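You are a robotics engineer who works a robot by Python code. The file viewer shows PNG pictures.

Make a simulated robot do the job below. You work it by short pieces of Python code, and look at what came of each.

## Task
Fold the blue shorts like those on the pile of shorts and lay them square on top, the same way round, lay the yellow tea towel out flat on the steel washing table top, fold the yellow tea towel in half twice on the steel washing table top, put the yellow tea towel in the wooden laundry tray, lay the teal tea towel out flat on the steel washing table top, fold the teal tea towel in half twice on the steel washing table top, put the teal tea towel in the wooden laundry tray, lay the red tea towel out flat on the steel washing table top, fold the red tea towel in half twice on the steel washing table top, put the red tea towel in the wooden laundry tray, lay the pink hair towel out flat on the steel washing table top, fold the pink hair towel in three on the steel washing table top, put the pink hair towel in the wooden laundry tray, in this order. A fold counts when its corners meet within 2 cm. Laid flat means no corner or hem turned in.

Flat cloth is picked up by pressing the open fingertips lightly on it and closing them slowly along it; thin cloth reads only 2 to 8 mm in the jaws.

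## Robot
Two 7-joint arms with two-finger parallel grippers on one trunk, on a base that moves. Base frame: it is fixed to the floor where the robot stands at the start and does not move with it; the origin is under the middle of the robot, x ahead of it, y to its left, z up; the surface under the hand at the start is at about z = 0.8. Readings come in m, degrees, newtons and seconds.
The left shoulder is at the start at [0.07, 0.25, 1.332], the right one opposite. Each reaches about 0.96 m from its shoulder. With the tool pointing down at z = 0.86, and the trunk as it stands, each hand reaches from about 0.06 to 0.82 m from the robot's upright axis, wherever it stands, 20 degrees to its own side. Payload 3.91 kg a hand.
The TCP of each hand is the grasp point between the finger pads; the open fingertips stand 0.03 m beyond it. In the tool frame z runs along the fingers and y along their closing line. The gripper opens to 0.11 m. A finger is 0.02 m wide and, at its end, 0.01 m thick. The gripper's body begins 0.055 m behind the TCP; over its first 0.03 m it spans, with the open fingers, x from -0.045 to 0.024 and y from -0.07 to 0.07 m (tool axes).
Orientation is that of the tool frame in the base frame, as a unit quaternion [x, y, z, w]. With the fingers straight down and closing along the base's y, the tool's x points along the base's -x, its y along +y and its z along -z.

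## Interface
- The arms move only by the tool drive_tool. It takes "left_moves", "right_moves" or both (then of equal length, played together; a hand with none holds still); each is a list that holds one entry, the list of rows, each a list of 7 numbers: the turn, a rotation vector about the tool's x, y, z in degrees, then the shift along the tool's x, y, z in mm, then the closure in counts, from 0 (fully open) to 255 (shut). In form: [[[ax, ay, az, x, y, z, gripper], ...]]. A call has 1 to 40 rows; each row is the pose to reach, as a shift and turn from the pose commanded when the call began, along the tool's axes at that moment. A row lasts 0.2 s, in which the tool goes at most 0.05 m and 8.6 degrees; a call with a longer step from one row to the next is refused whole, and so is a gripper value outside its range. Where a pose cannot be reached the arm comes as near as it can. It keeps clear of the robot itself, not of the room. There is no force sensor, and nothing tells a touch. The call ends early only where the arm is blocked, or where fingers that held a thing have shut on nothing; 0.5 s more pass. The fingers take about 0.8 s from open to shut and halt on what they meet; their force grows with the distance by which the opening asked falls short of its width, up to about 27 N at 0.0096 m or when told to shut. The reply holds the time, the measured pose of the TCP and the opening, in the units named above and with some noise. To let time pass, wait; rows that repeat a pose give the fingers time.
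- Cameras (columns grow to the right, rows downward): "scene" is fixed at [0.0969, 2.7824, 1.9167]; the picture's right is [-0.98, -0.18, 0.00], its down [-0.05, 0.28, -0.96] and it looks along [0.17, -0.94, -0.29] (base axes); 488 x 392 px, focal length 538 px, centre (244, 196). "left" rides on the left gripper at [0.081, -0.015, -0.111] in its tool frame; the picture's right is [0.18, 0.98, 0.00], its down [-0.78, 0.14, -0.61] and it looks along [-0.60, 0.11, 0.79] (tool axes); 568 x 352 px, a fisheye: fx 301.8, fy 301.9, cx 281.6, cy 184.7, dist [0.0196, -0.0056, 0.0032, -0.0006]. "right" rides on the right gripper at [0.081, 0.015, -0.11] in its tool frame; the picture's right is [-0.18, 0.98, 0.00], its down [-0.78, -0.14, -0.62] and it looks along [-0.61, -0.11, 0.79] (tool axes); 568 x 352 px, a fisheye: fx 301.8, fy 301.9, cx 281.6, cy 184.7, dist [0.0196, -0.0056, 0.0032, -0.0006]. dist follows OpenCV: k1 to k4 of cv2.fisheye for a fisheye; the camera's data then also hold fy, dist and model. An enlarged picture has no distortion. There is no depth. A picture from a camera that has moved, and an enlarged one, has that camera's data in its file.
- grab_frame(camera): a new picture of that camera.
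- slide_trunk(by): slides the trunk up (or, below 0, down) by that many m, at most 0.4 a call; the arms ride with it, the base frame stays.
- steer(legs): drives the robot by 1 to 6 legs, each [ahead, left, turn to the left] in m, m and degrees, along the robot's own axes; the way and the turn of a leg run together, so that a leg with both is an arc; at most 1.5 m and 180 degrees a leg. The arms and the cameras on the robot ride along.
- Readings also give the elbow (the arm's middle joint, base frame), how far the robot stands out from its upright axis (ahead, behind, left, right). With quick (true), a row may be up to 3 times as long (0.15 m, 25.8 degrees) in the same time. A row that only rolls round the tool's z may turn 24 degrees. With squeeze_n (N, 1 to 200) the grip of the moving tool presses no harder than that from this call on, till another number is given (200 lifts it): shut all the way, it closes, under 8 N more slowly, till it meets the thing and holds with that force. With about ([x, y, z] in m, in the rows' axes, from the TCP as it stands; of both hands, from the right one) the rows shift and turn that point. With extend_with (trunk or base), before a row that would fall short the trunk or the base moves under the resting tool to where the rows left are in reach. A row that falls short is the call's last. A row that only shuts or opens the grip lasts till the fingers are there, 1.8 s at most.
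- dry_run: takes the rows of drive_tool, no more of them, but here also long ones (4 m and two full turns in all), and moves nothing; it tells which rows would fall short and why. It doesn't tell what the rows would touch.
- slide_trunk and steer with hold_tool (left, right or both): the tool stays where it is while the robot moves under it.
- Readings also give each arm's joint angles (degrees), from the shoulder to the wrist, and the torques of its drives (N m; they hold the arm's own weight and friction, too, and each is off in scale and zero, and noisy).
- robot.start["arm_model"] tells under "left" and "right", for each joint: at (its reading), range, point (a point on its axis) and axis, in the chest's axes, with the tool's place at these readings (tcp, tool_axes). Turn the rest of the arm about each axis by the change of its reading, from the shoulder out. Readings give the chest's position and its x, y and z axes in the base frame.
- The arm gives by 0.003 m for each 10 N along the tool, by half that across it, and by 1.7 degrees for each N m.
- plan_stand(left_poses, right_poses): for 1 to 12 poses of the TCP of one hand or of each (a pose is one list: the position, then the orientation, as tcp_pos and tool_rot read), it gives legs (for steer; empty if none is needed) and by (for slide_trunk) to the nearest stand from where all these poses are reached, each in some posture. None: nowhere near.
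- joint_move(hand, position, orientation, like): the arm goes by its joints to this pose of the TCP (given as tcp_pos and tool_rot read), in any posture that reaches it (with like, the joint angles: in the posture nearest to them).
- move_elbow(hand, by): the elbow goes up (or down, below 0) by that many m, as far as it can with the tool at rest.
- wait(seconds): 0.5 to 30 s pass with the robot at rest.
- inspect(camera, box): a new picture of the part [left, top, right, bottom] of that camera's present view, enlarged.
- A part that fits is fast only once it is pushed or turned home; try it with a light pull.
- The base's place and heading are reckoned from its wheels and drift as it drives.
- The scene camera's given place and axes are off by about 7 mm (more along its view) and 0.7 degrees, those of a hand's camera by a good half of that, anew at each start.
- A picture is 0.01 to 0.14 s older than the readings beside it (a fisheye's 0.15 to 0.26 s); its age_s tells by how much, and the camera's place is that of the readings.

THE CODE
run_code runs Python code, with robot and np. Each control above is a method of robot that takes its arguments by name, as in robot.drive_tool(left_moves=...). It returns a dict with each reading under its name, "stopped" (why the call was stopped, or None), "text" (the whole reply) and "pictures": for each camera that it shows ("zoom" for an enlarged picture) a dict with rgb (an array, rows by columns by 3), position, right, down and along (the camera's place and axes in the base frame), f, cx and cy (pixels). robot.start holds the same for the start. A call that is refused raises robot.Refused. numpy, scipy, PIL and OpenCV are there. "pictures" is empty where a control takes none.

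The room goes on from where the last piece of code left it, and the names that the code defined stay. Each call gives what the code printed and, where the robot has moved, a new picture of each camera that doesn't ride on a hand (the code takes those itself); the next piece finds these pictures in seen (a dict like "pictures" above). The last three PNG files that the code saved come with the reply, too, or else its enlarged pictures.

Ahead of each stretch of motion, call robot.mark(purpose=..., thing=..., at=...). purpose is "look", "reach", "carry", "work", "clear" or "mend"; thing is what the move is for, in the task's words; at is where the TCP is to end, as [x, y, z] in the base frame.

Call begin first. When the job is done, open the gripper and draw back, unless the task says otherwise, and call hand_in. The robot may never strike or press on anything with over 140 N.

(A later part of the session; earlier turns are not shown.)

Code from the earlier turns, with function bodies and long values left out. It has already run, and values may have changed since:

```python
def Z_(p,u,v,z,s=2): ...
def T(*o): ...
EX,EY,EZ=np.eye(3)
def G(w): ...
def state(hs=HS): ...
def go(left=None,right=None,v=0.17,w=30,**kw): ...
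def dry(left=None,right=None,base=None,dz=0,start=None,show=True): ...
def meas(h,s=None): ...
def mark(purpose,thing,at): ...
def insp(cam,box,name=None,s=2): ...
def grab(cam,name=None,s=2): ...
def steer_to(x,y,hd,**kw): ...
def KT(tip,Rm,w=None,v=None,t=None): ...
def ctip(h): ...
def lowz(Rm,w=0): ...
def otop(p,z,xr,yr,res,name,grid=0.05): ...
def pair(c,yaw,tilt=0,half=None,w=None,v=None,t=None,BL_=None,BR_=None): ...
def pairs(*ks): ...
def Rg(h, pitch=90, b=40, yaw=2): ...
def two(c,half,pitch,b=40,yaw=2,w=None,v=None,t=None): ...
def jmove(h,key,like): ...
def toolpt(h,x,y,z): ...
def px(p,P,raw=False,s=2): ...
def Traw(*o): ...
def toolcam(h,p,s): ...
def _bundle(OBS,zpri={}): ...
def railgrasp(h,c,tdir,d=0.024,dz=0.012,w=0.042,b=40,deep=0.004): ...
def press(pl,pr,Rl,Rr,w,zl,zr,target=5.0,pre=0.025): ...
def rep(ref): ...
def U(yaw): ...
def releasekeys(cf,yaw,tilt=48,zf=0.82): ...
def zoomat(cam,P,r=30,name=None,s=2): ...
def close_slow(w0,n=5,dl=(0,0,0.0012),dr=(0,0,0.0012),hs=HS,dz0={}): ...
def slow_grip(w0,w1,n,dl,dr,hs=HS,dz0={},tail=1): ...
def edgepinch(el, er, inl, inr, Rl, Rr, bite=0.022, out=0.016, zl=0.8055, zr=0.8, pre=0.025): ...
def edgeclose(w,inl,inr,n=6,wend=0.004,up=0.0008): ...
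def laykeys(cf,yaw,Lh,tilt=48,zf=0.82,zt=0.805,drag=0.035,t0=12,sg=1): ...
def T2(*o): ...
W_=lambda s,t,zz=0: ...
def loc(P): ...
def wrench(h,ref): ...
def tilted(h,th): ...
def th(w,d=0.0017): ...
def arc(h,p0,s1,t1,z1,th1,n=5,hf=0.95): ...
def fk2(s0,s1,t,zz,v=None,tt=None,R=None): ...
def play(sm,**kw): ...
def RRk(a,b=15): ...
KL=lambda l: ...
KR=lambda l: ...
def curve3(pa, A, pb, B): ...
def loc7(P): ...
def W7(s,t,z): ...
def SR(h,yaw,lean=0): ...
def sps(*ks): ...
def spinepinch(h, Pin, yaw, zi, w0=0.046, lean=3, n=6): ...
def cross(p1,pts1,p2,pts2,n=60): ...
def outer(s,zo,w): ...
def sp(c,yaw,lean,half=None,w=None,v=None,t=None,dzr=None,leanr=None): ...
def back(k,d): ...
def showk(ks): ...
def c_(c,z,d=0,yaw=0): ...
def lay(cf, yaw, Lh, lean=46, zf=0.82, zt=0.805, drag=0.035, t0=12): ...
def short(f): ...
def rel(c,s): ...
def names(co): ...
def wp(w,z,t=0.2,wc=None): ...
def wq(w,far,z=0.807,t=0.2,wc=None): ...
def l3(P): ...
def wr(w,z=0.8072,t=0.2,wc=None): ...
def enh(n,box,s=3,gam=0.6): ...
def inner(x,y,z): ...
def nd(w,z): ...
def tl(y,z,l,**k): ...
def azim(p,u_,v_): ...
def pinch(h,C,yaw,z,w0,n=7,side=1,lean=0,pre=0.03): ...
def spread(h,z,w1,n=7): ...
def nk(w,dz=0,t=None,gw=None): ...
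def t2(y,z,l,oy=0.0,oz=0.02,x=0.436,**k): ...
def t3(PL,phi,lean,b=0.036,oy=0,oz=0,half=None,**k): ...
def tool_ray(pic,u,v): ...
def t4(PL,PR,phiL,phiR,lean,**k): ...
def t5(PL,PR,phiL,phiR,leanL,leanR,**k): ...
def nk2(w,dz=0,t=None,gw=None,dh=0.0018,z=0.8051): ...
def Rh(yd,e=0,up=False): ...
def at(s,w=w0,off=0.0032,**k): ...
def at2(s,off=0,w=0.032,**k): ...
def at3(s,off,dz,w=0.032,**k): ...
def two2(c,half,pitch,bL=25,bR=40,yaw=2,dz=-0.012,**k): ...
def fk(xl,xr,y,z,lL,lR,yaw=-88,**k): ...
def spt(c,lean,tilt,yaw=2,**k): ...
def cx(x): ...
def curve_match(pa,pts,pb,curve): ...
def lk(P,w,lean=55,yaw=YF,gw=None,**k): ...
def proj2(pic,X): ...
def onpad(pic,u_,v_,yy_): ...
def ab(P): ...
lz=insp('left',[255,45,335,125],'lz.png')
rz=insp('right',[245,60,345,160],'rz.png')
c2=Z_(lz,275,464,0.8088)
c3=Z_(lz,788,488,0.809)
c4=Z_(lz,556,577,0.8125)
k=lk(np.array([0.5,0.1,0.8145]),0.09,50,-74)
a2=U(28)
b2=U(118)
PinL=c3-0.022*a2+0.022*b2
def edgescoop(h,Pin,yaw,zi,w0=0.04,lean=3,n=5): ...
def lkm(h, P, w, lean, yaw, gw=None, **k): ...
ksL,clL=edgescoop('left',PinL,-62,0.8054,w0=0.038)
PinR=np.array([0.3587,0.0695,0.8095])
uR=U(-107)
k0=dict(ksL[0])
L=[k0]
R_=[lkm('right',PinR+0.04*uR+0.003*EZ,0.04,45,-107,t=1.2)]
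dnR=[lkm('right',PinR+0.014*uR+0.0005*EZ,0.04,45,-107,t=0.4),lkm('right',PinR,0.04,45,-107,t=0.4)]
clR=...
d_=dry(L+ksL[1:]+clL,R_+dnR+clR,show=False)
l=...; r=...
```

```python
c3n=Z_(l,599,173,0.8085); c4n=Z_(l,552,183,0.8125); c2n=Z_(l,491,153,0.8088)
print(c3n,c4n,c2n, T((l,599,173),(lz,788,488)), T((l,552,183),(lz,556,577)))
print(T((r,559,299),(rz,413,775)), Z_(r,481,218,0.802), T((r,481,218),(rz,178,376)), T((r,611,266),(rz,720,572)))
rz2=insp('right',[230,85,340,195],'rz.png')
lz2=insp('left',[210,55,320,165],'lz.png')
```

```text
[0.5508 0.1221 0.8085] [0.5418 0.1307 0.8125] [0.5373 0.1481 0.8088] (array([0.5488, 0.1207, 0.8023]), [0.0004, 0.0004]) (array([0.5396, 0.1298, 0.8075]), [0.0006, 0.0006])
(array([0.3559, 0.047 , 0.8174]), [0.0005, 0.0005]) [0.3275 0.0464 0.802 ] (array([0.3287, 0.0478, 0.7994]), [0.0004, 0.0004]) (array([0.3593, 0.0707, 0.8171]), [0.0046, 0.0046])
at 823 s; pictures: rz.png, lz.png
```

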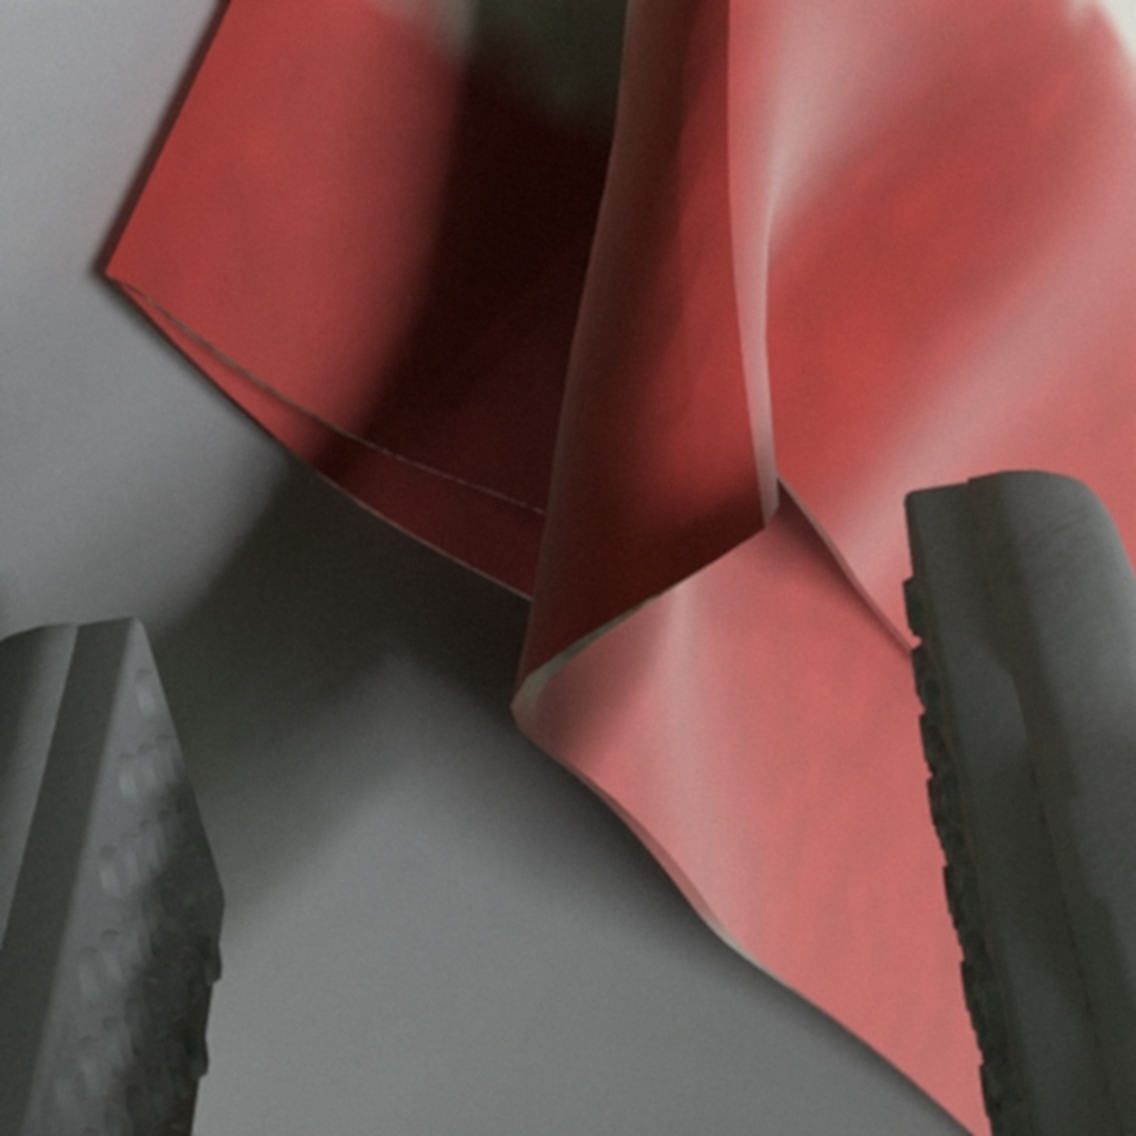

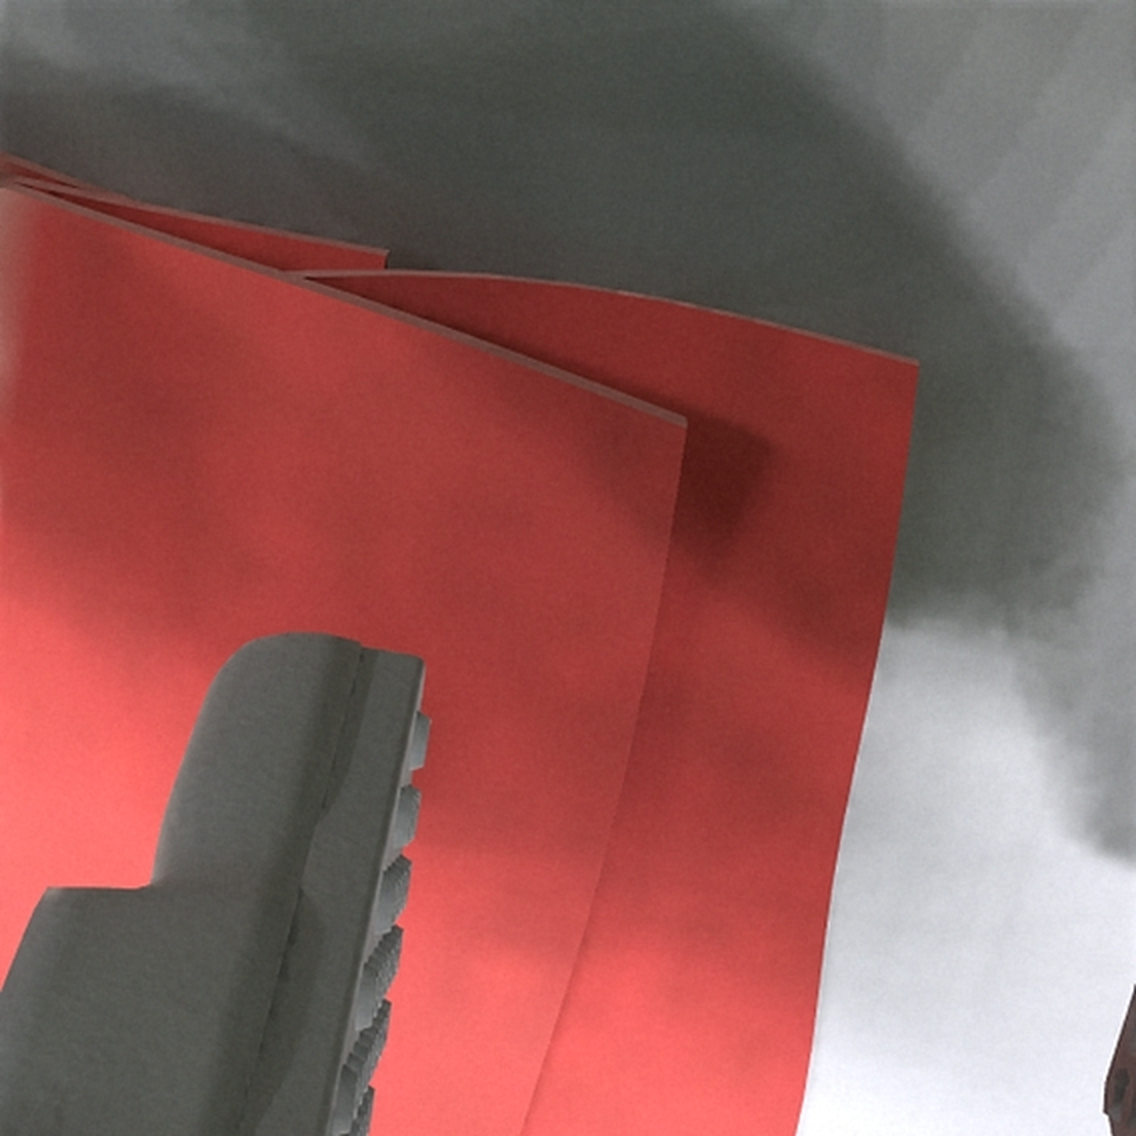

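```python
PinL=(c3+c3n)/2-0.022*a2+0.022*b2
ksL,clL=edgescoop('left',PinL,-62,0.8054,w0=0.038)
PinR=np.array([0.3603,0.0685,0.8082])
dnR=[lkm('right',PinR+0.016*uR+0.0*EZ,0.04,45,-107,t=0.4),lkm('right',PinR,0.04,45,-107,t=0.4)]
clR=[lkm('right',PinR,w,45,-107,t=0.2) for w in np.linspace(0.04,0.008,6)[1:]]+[lkm('right',PinR+0.001*EZ,0.004,45,-107,gw=0.0,t=0.2),lkm('right',PinR+0.002*EZ,0.004,45,-107,gw=0.0,t=0.4)]
mark('mend','red tea towel',PinL)
r_=go(ksL[1:]+clL,dnR+clR)
state()
l=grab('left','l.png'); r=grab('right','r.png')
lz=insp('left',[230,55,340,165],'lz.png')
```

```text
left p [0.5245 0.1268 0.8391] dev mm [ 2.  -0.5  3.1] rot 0.4 w 0.0 q [ 68.   2. -97.  74.  70. -80. -79.] elb [0.41 0.45 1.12]
right p [0.3544 0.0494 0.8324] dev mm [-0.1 -0.1 -0.4] rot 0.0 w 0.0027 q [ 35.  62. -83. 123.  50. -25.  82.] elb [ 0.19 -0.4   1.11]
t 826.0 chest [-0.0135, 0.1899, 1.2737] base [-0.0129, 0.1907, 1.6]
at 826 s; pictures: scene, l.png, r.png, lz.png
```

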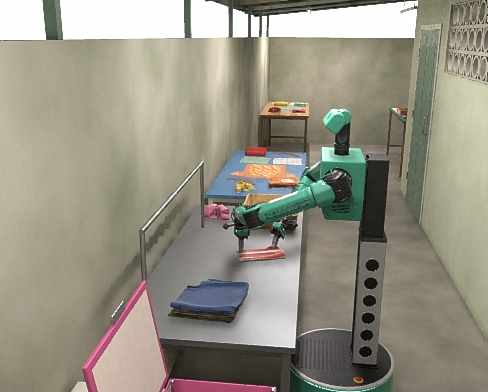

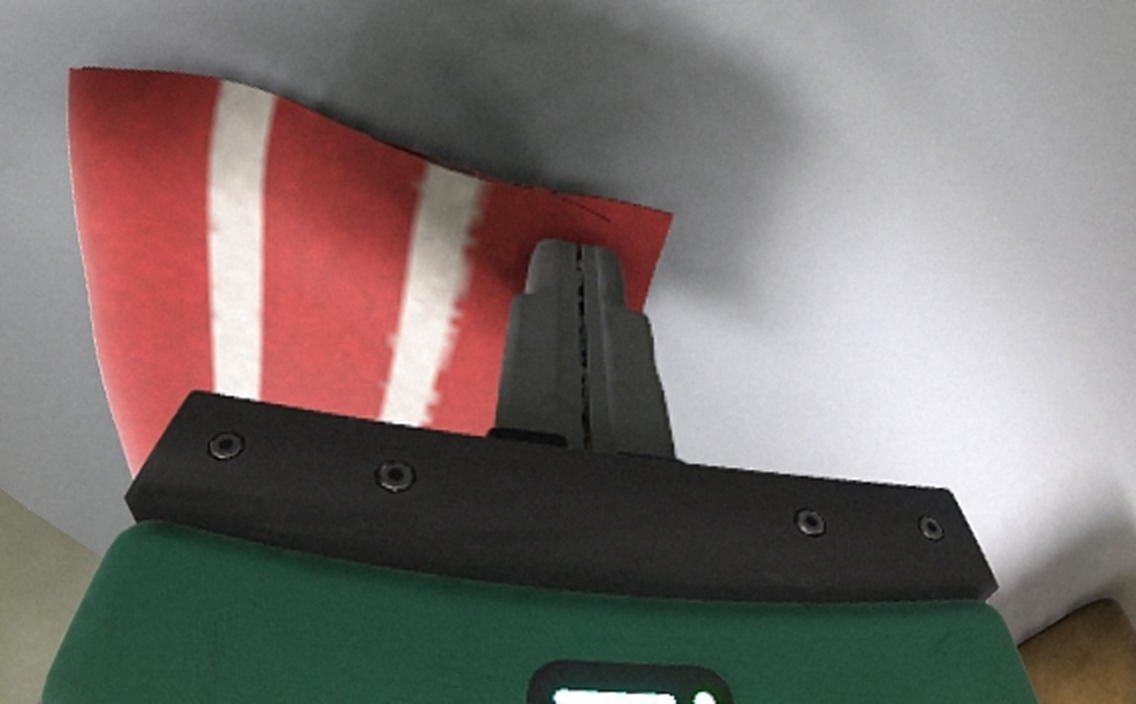

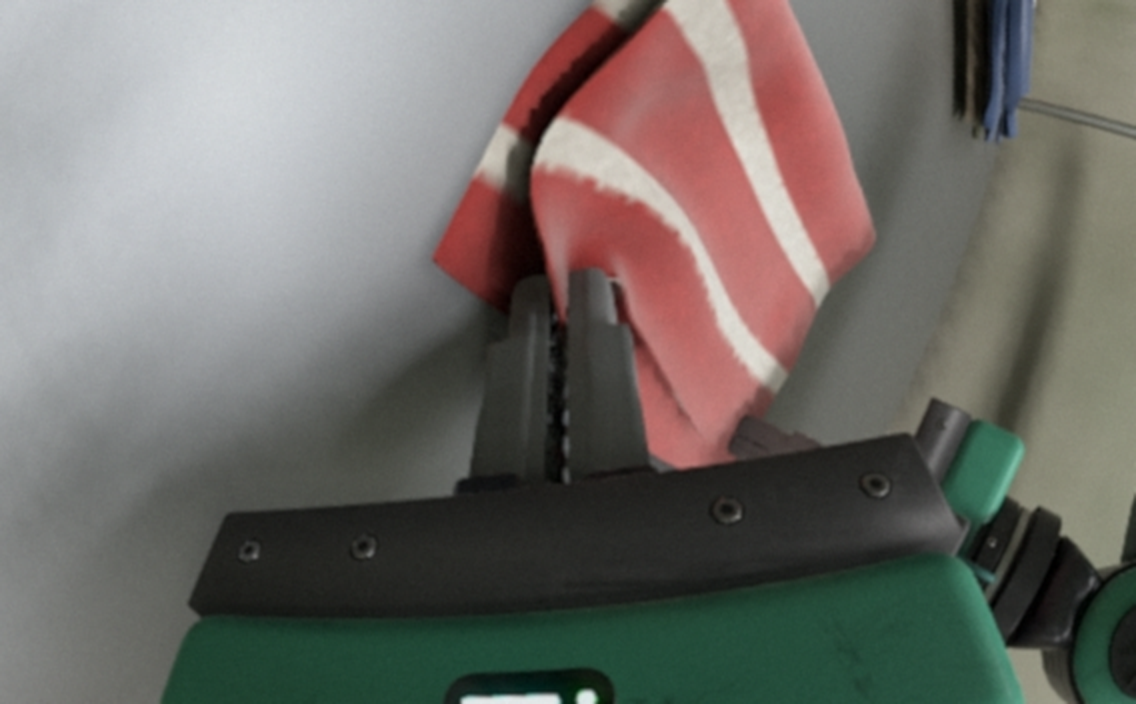

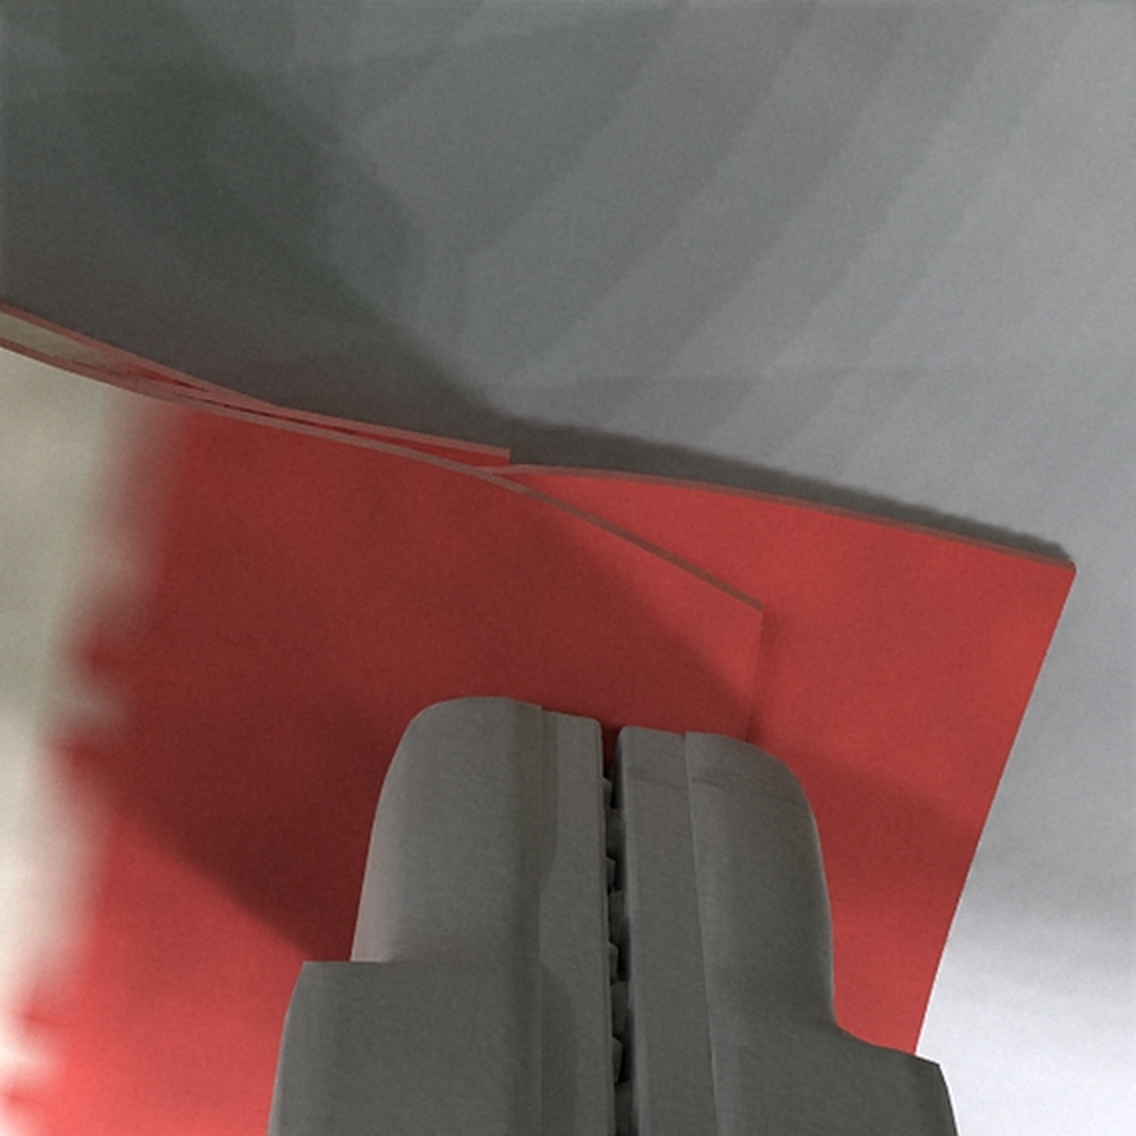

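```python
def ab2(P):
    d=np.array(P)[:2]-c3m[:2]; return np.round([d@a2[:2],d@b2[:2]],4)
c3m=Z_(lz2,918,362,0.807)
print('prev',c3m,ab2(Z_(lz2,387,250,0.808)),ab2(Z_(lz2,686,421,0.811)),ab2(Z_(lz2,833,880,0.807)),ab2(Z_(lz2,800,1130,0.807)),ab2(Z_(lz2,570,990,0.809)))
for nm,uv,z in [('c3',(1075,570),0.807),('L3 edge',(915,1050),0.8065),('c4',(762,610),0.811),('L4 edge',(750,740),0.8085),('c2',(510,450),0.808),('pad gap',(612,735),0.8095)]:
    P=Z_(lz,*uv,z); print(nm,P,ab2(P))
print('tip',ab2(meas('left')[0]+0.03*meas('left')[1][:,2]) if isinstance(meas('left'),tuple) else meas('left'))
print(ab2(Z_(r,433,260,0.8)),ab2([0.3287,0.0478,0]))
```

```text
prev [0.5506 0.1215 0.807 ] [0.0006 0.0296] [-0.0043  0.012 ] [-0.0325 -0.0018] [-0.0512 -0.0033] [-0.0426  0.0132]
c3 [0.5513 0.1183 0.807 ] [-0.0009 -0.0032]
L3 edge [0.5248 0.105  0.8065] [-0.0306 -0.0025]
c4 [0.5409 0.1305 0.811 ] [-0.0044  0.0125]
L4 edge [0.5342 0.1255 0.8085] [-0.0126  0.0113]
c2 [0.5384 0.1449 0.808 ] [0.0002 0.0264]
pad gap [0.5302 0.1316 0.8095] [-0.0133  0.0185]
tip [-0.0204  0.0183]
[-0.2314  0.0409] [-0.2306  0.0391]
at 826 s; pictures: none, as the robot has not moved
```

```python
aa=U(25); bb=U(115)
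C2=np.array([0.5384,0.1449,0.]); 
def PP(a_,b_,z): return C2+a_*aa+b_*bb+z*EZ
PR0=ctip('right'); print(PR0,[(PR0-C2)@aa,(PR0-C2)@bb])
PRup=PP(-0.205,0.045,0.895)
for by in [0.19,0.14,0.10,0.06,0.02]:
  for yw,ln in [(-65,50),(-65,45)]:
    base=(-0.013,by,1.6)
    Lk=[KT(PP(-0.04,-0.03,0.86),SR('left',-63,-15),w=0.04,t=0.8),lkm('left',PP(-0.085,-0.05,0.8145),0.08,ln,yw,t=1.0),lkm('left',PP(-0.085,0.02,0.8145),0.08,ln,yw,t=1.0),lkm('left',PP(-0.03,0.012,0.8145),0.08,ln,yw,t=1.0),lkm('left',PP(-0.03,0.012,0.8145),0.003,ln,yw,t=1.0)]
    Rk=[KT(PRup,SR('right',-107,-25),t=0.8)]+[KT(PRup,SR('right',-107,-25),t=1.0)]*4
    d_=dry(Lk,Rk,base=base,show=False); print(by,yw,ln,d_['text'][:230].replace('\n',' '))
```

```text
[0.3607 0.0699 0.8116] [np.float64(-0.19275515848970518), np.float64(0.0070773629774160286)]
0.19 -65 50 left hand would fall short: row 8, 9, 10, 11, 12, 13, 22, 23, 24, 25 (row 8: the arm would meet the robot's body; short by 0.006 m and 3.0 degrees; the last pose is in reach with the trunk moved by -0.15 m; with extend_with the ro
0.19 -65 45 left hand would fall short: row 9, 10, 11, 24, 25 (row 9: joint 2 at its end (1 is at the shoulder); short by 0.012 m and 7.0 degrees; the last pose is in reach with the trunk moved by -0.15 m; with extend_with the robot looks for
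0.14 -65 50 every row is in reach
0.14 -65 45 every row is in reach
0.1 -65 50 every row is in reach
0.1 -65 45 every row is in reach
0.06 -65 50 every row is in reach
0.06 -65 45 every row is in reach
0.02 -65 50 every row is in reach
0.02 -65 45 every row is in reach
at 826 s; pictures: scene
```

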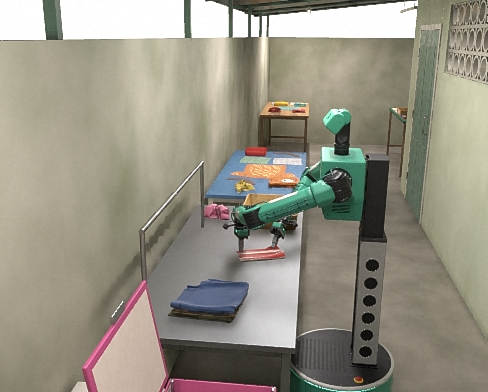

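```python
mark('mend','red tea towel',PRup)
Lk=[KT(ctip('left')+0.02*EZ,SR('left',-62,-4),w=0.0,t=0.4),KT(PP(-0.035,0.0,0.87),SR('left',-63,-18),w=0.05,t=0.8)]
Rk=[KT(PP(-0.196,0.016,0.835),SR('right',-107,-40),t=0.4),KT(PRup,SR('right',-107,-25),t=0.8)]
r_=go(Lk,Rk)
steer_to(-0.013,0.12,1.6,hold_tool='right')
state()
Lk=[lkm('left',PP(-0.08,-0.055,0.816),0.08,50,-65,t=1.4)]
d_=dry(Lk,None,show=False); print(d_['text'][:200])
if 'every row' in d_['text']:
    mark('mend','red tea towel',PP(-0.08,-0.055,0.816))
    r_=go(Lk,None)
    state()
l=grab('left','l.png'); r=grab('right','r.png')
sz=insp('scene',[205,225,295,290],'sz.png')
```

```text
left p [0.5246 0.0479 0.8987] dev mm [0. 0. 0.] rot 0.0 w 0.0503 q [ 73.  -4. -96.  70.  78. -97. -80.] elb [0.44 0.33 1.15]
right p [0.3301 0.0888 0.9224] dev mm [0. 0. 0.] rot 0.0 w 0.0027 q [ 46.  39. -81. 135.  43. -76. 110.] elb [ 0.31 -0.36  1.05]
t 829.9 chest [-0.0006, 0.1188, 1.2746] base [-0.0048, 0.1215, 1.0]
every row is in reach
left p [0.4883 0.0626 0.8657] dev mm [ 0.4 -1.1 -0.2] rot 0.3 w 0.0792 q [  71.  -19. -114.   45.   90. -115.  -88.] elb [0.41 0.23 1.14]
right p [0.3299 0.0878 0.9226] dev mm [-0.2 -1.   0.2] rot 0.1 w 0.0027 q [ 46.  39. -81. 135.  43. -76. 110.] elb [ 0.31 -0.36  1.05]
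t 831.7 chest [-0.0005, 0.1173, 1.2743] base [-0.0049, 0.1216, 1.0]
at 832 s; pictures: scene, l.png, r.png, sz.png
```

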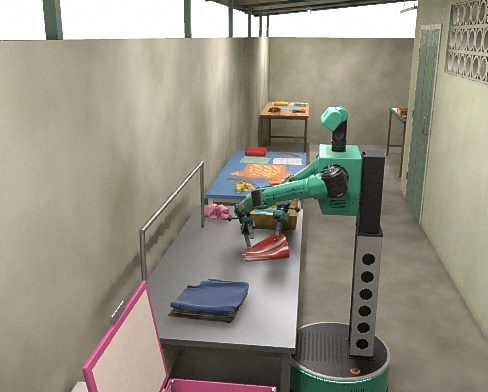

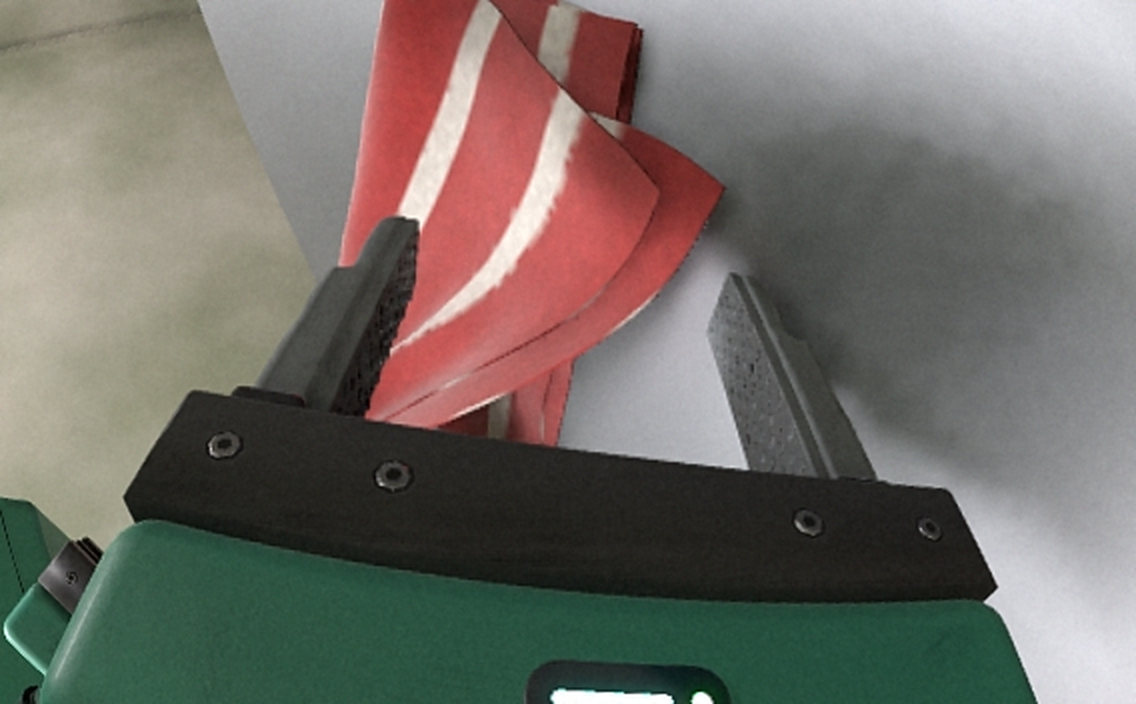

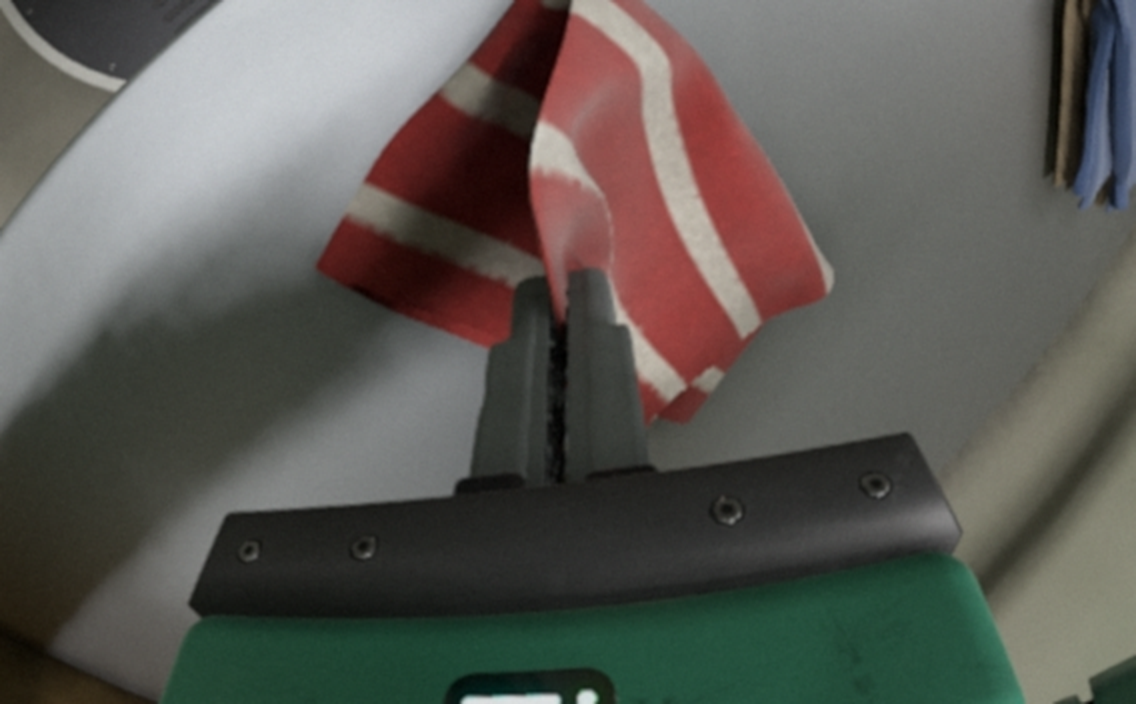

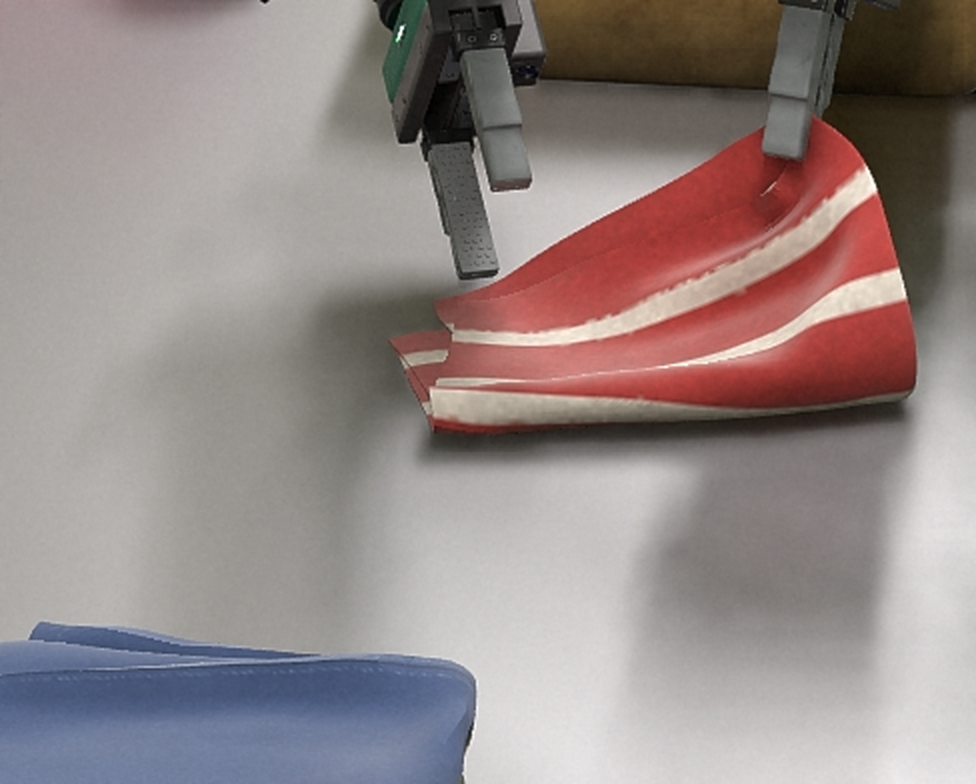

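```python
def AB(P):
    d=np.array(P)[:2]-C2[:2]; return np.round([d@aa[:2],d@bb[:2],P[2]],4)
print('stat',AB(Z_(l,640,26,0.808)),AB(Z_(l,556,445,0.807)),AB(Z_(l,575,360,0.807)),'closed',AB(Z_(r,317,267,0.8)),AB(Z_(r,490,345,0.801)))
print('c3',AB(Z_(l,725,187,0.807)),'c4',AB(Z_(l,658,190,0.812)))
```

```text
stat [-0.0196  0.0013  0.808 ] [-0.1875 -0.0042  0.807 ] [-0.1419 -0.0033  0.807 ] closed [-0.2491 -0.0032  0.8   ] [-0.1619 -0.0046  0.801 ]
c3 [-0.0545 -0.0419  0.807 ] c4 [-0.0631 -0.0237  0.812 ]
at 832 s; pictures: none, as the robot has not moved
```

```python
cv=[(437,303),(490,287),(520,262),(560,238),(620,207),(690,170),(760,128)]
pts=curve_match(l,[(725,187),(700,235),(660,293),(620,327),(575,357),(510,392),(440,425)],sz,cv)
for P in pts: print(AB(P))
print(AB(T((l,640,26),(sz,388,340))[0]))
cv4=[(445,310),(500,293),(560,268),(640,237),(720,212),(770,190)]
pts=curve_match(l,[(658,190),(635,250),(590,305),(520,350),(440,390)],sz,cv4)
for P in pts: print(AB(P))
lz=insp('left',[200,10,400,225],'lz.png')
```

```text
(725, 187) [0.5067 0.0841 0.8066] [0.0002, 0.0002] [463. 295.]
(700, 235) [0.4928 0.0784 0.8104] [0.0001, 0.0001] [492. 286.]
(660, 293) [0.478  0.0709 0.822 ] [0.0001, 0.0001] [523. 260.]
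(620, 327) [0.4658 0.0696 0.8302] [0.0002, 0.0002] [547. 246.]
(575, 357) [0.4524 0.07   0.8391] [0.0002, 0.0002] [574. 231.]
(510, 392) [0.4322 0.0729 0.8523] [0.0, 0.0] [613. 210.]
(440, 425) [0.4091 0.0775 0.868 ] [0.0002, 0.0002] [659. 187.]
[-0.0545 -0.0417  0.8066]
[-0.0694 -0.041   0.8104]
[-0.086  -0.0416  0.822 ]
[-0.0976 -0.0376  0.8302]
[-0.1095 -0.0315  0.8391]
[-0.1266 -0.0204  0.8523]
[-0.1457 -0.0064  0.868 ]
[-0.0118 -0.0001  0.8062]
(658, 190) [0.4913 0.0967 0.8121] [0.0001, 0.0001] [489. 296.]
(635, 250) [0.4749 0.0878 0.8168] [0.0, 0.0] [524. 283.]
(590, 305) [0.4543 0.0834 0.8255] [0.0002, 0.0002] [567. 265.]
(520, 350) [0.4286 0.0863 0.8387] [0.0, 0.0] [617. 246.]
(440, 390) [0.3956 0.0939 0.8554] [0.0001, 0.0001] [681. 224.]
[-0.063  -0.0238  0.8121]
[-0.0817 -0.0249  0.8168]
[-0.1022 -0.0202  0.8255]
[-0.1243 -0.0067  0.8387]
[-0.151   0.0141  0.8554]
at 832 s; pictures: lz.png
```

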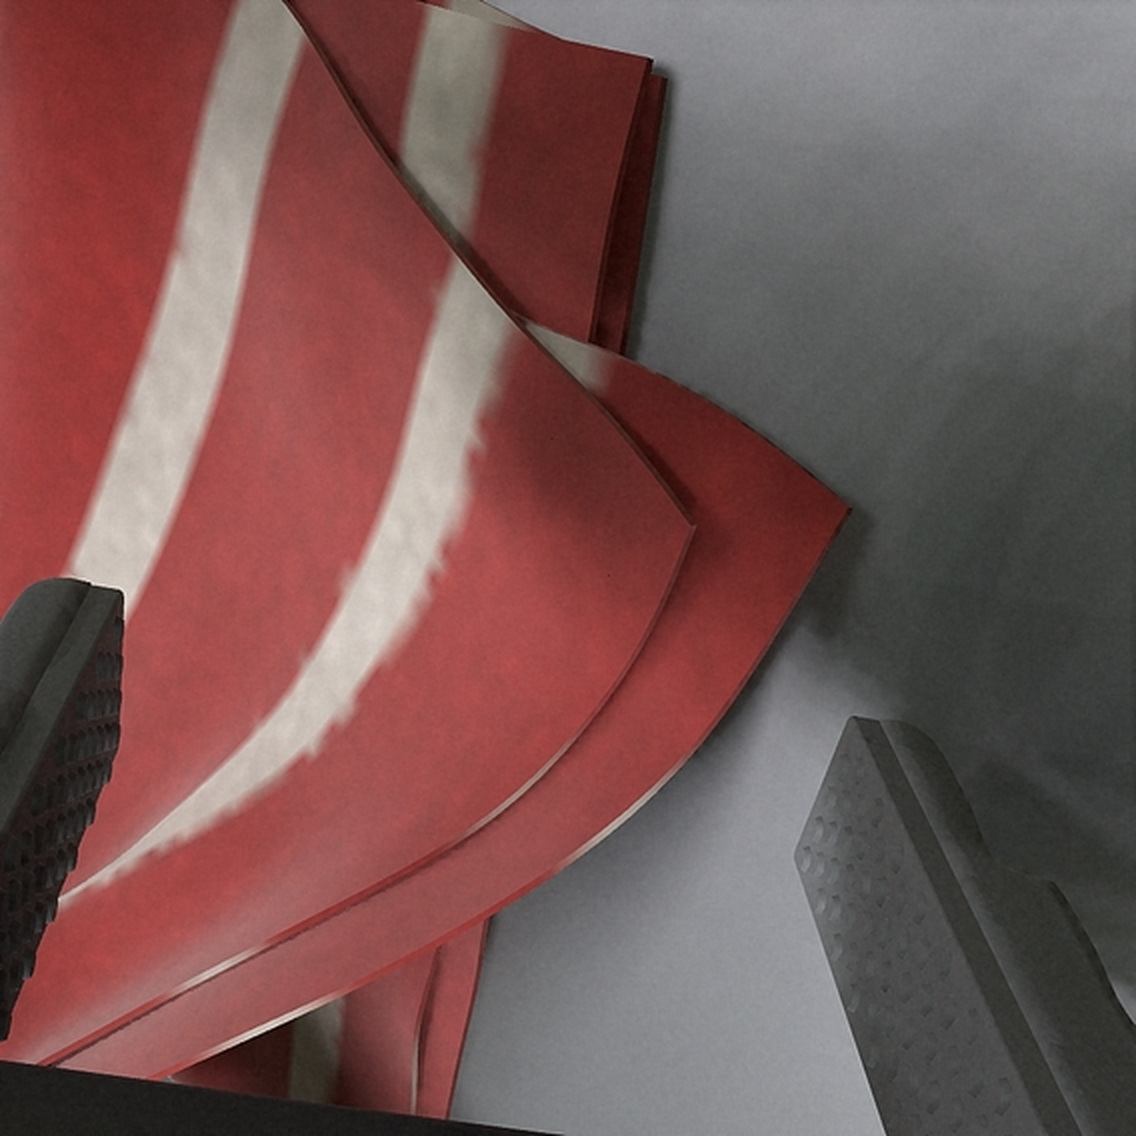

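```python
for (a_,b_,z_,yw,ln) in [(-0.18,0.25,0.865,-107,20),(-0.17,0.24,0.87,-95,15),(-0.18,0.23,0.88,-95,5),(-0.19,0.21,0.89,-95,0)]:
    Rk=[KT(PP(-0.21,0.10,0.93),SR('right',-105,-12),t=0.8),KT(PP(-0.2,0.17,0.935),SR('right',-100,0),t=0.6),KT(PP(a_,b_,z_),SR('right',yw,ln),t=0.8)]
    d_=dry(None,Rk,show=False); print(PP(a_,b_,z_),d_['text'][:260].replace('\n',' '))
state()
```

```text
[0.2696 0.2954 0.865 ] right hand would fall short: row 7, 8, 9, 10, 11 (row 7: the arm would meet the other arm; short by 0.02 m and 3.0 degrees; another posture of the arm reaches the last pose; with extend_with the robot looks for a place from which the rows are in reach)
[0.2829 0.2906 0.87  ] right hand would fall short: row 7, 8, 9, 10, 11 (row 7: the arm would meet the other arm; short by 0.019 m and 3.0 degrees; another posture of the arm reaches the last pose; with extend_with the robot looks for a place from which the rows are in reach)
[0.2781 0.2773 0.88  ] right hand would fall short: row 7, 8, 9, 10, 11 (row 7: the arm would meet the other arm; short by 0.02 m and 4.0 degrees; the last pose is in reach with the trunk moved by 0.05 m; with extend_with the robot looks for a place from which the rows are in reach)
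[0.2775 0.2549 0.89  ] right hand would fall short: row 7, 8, 9, 10, 11 (row 7: the arm would meet the other arm; short by 0.018 m and 4.0 degrees; the last pose is in reach with the trunk moved by 0.05 m; with extend_with the robot looks for a place from which the rows are in reach
left p [0.4883 0.0626 0.8657] dev mm [ 0.4 -1.1 -0.2] rot 0.3 w 0.0792 q [  71.  -19. -114.   45.   90. -115.  -88.] elb [0.41 0.23 1.14]
right p [0.3299 0.0878 0.9226] dev mm [-0.2 -1.   0.2] rot 0.1 w 0.0027 q [ 46.  39. -81. 135.  43. -76. 110.] elb [ 0.31 -0.36  1.05]
t 831.7 chest [-0.0005, 0.1173, 1.2743] base [-0.0049, 0.1216, 1.0]
at 832 s; pictures: scene
```

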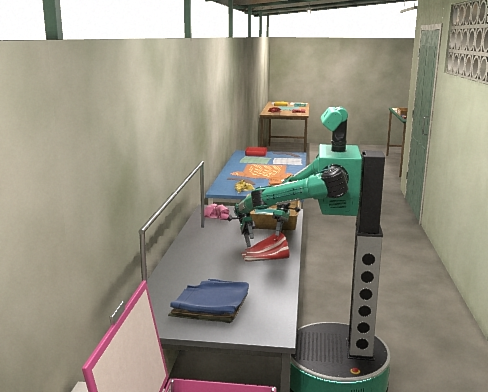

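```python
RRu=SR('right',-107,-25)
Pg=PP(-0.095,-0.008,0.8145)
Lin=[lkm('left',PP(-0.096,-0.05,0.815),0.08,50,-65,t=0.4),lkm('left',Pg,0.08,50,-65,t=0.8)]
Lcl=[lkm('left',Pg,w,50,-65,t=0.2) for w in (0.062,0.044,0.028,0.015,0.007)]+[lkm('left',Pg+0.001*EZ,0.004,50,-65,gw=0.0,t=0.4)]
Rh_=[KT(PRup,RRu,t=0.1)]*(len(Lin)+len(Lcl))
Lc=[KT(PP(-0.075,0.045,0.89),SR('left',-65,-30),t=0.8),KT(PP(-0.055,0.15,0.93),SR('left',-65,-5),t=0.8),KT(PP(-0.04,0.225,0.885),SR('left',-65,20),t=0.8)]
Rc=[KT(PP(-0.208,0.06,0.895),SR('right',-105,-22),t=0.8),KT(PP(-0.2,0.15,0.925),SR('right',-90,-3),t=0.8),KT(PP(-0.187,0.225,0.88),SR('right',-75,15),t=0.8)]
d_=dry(Lin+Lcl+Lc,Rh_+Rc,show=False); print(d_['text'][:400])
```

```text
every row is in reach
at 832 s; pictures: scene
```

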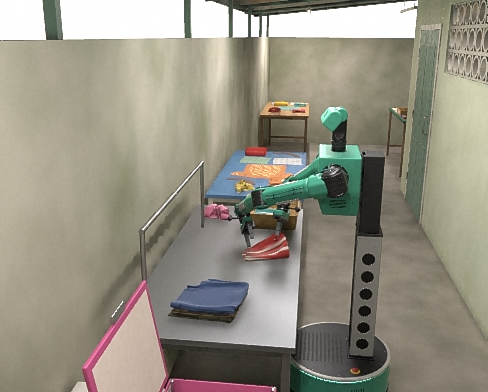

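```python
mark('mend','red tea towel',Pg)
r_=go(Lin+Lcl,None)
state()
l=grab('left','l.png')
lz=insp('left',[210,30,380,200],'lz.png')
sz=insp('scene',[205,225,295,290],'sz.png')
```

```text
left p [0.4649 0.0774 0.8363] dev mm [ 0.1 -0.4 -0. ] rot 0.2 w 0.0043 q [  70.  -17. -118.   50.   93. -111.  -84.] elb [0.41 0.24 1.14]
right p [0.3305 0.0882 0.922 ] dev mm [ 0.4 -0.6 -0.4] rot 0.1 w 0.0027 q [ 46.  39. -81. 135.  43. -76. 110.] elb [ 0.31 -0.36  1.05]
t 839.9 chest [-0.0005, 0.1179, 1.275] base [-0.0049, 0.1216, 1.0]
at 840 s; pictures: scene, l.png, lz.png, sz.png
```

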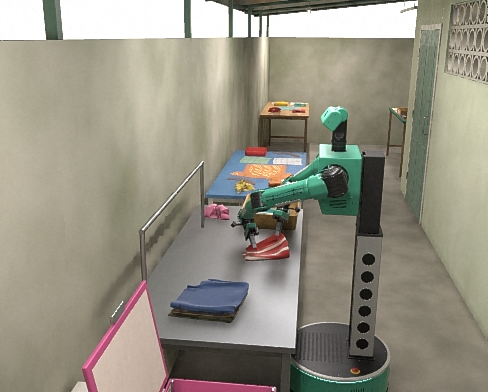

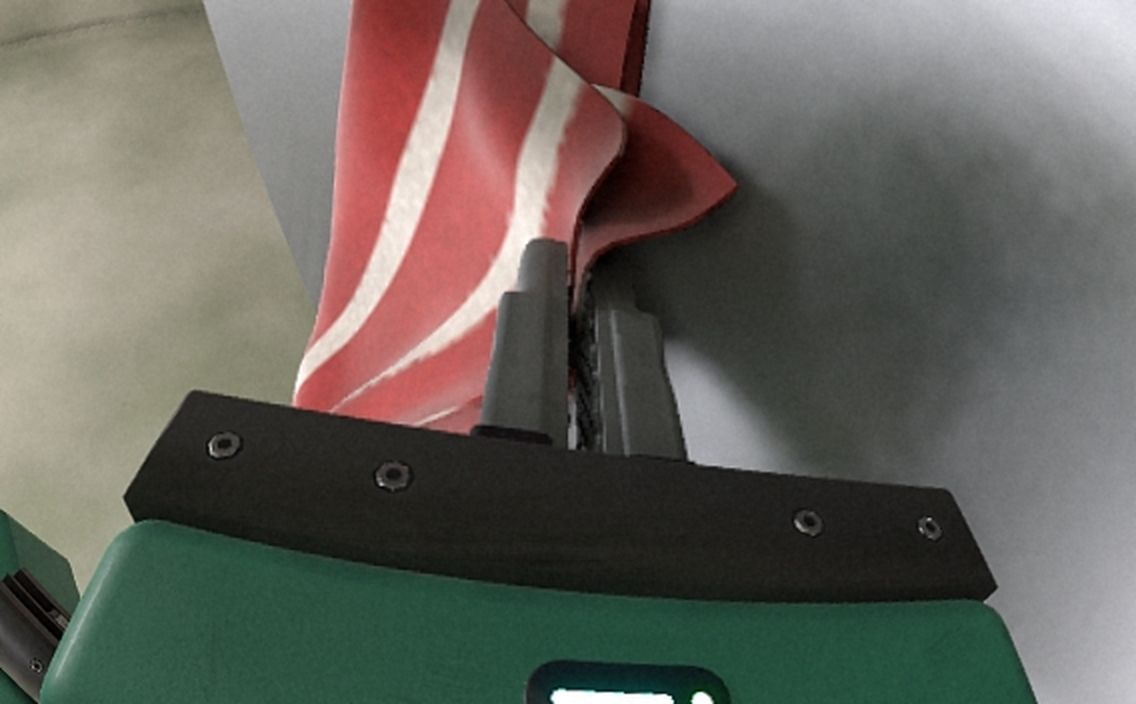

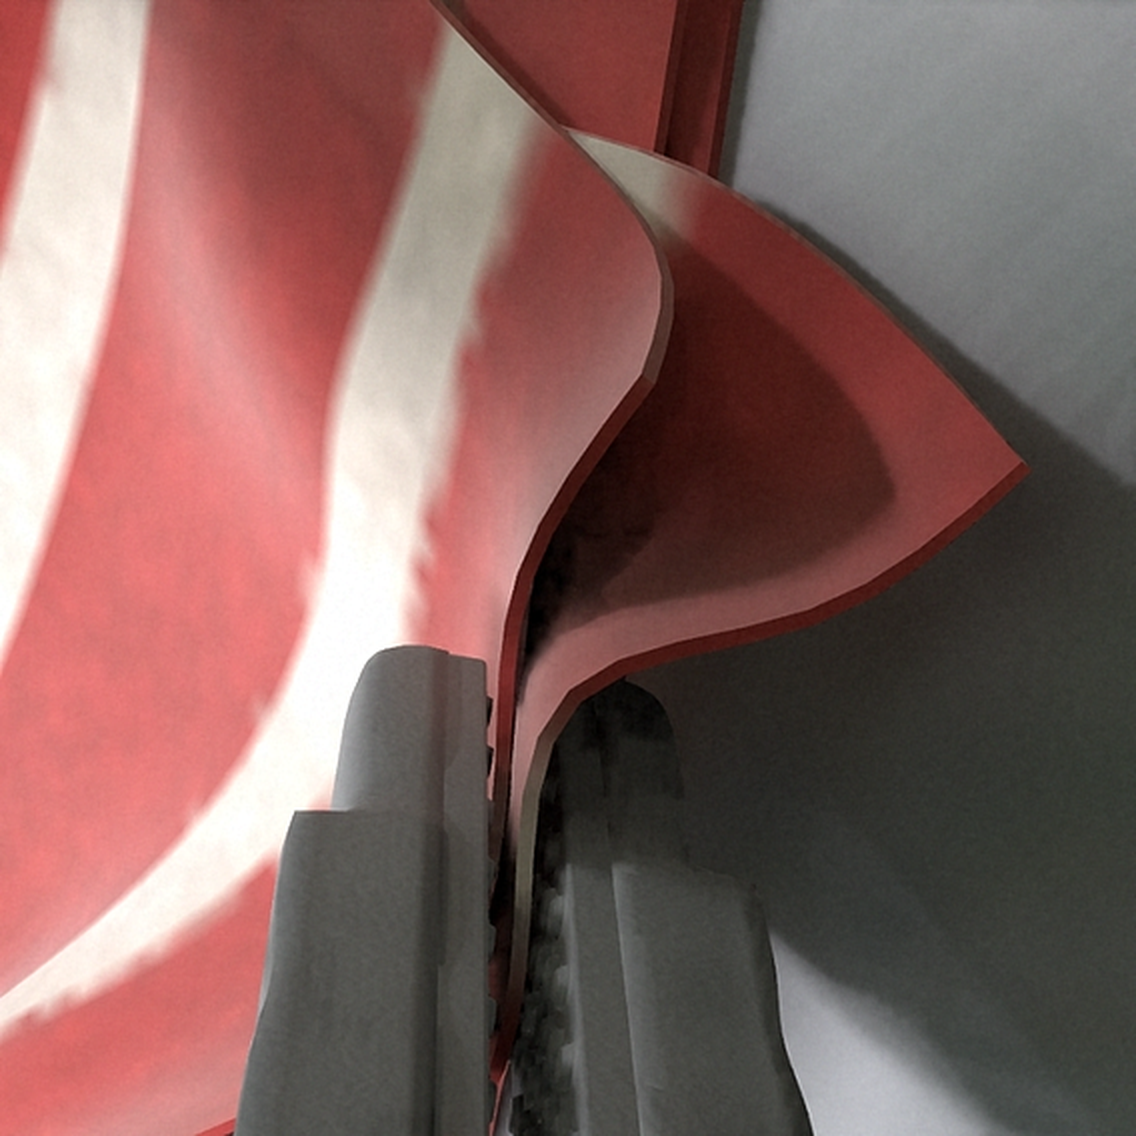

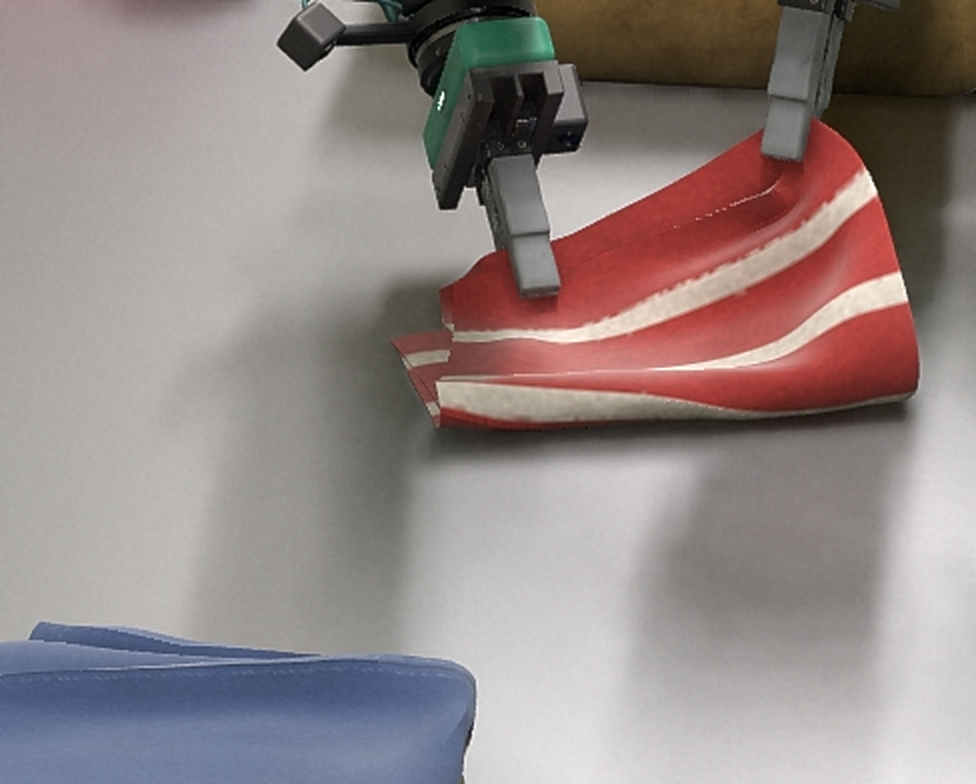

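```python
mark('mend','red tea towel',PP(-0.04,0.225,0.885))
r_=go(Lc,Rc)
state()
l=grab('left','l.png'); r=grab('right','r.png')
sz=insp('scene',[205,215,305,290],'sz.png')
```

```text
left p [0.4008 0.3427 0.914 ] dev mm [-1.9  1.5  0.8] rot 0.3 w 0.0027 q [  76.   61. -108.  128.   63.  -51.  -83.] elb [0.25 0.72 1.22]
right p [0.2714 0.2797 0.909 ] dev mm [-0.4  2.4  0. ] rot 0.5 w 0.0027 q [  68.  -13. -103.  100.   70. -101.  103.] elb [ 0.42 -0.02  1.12]
t 843.0 chest [-0.0018, 0.1231, 1.2757] base [-0.0049, 0.1216, 1.0]
at 843 s; pictures: scene, l.png, r.png, sz.png
```

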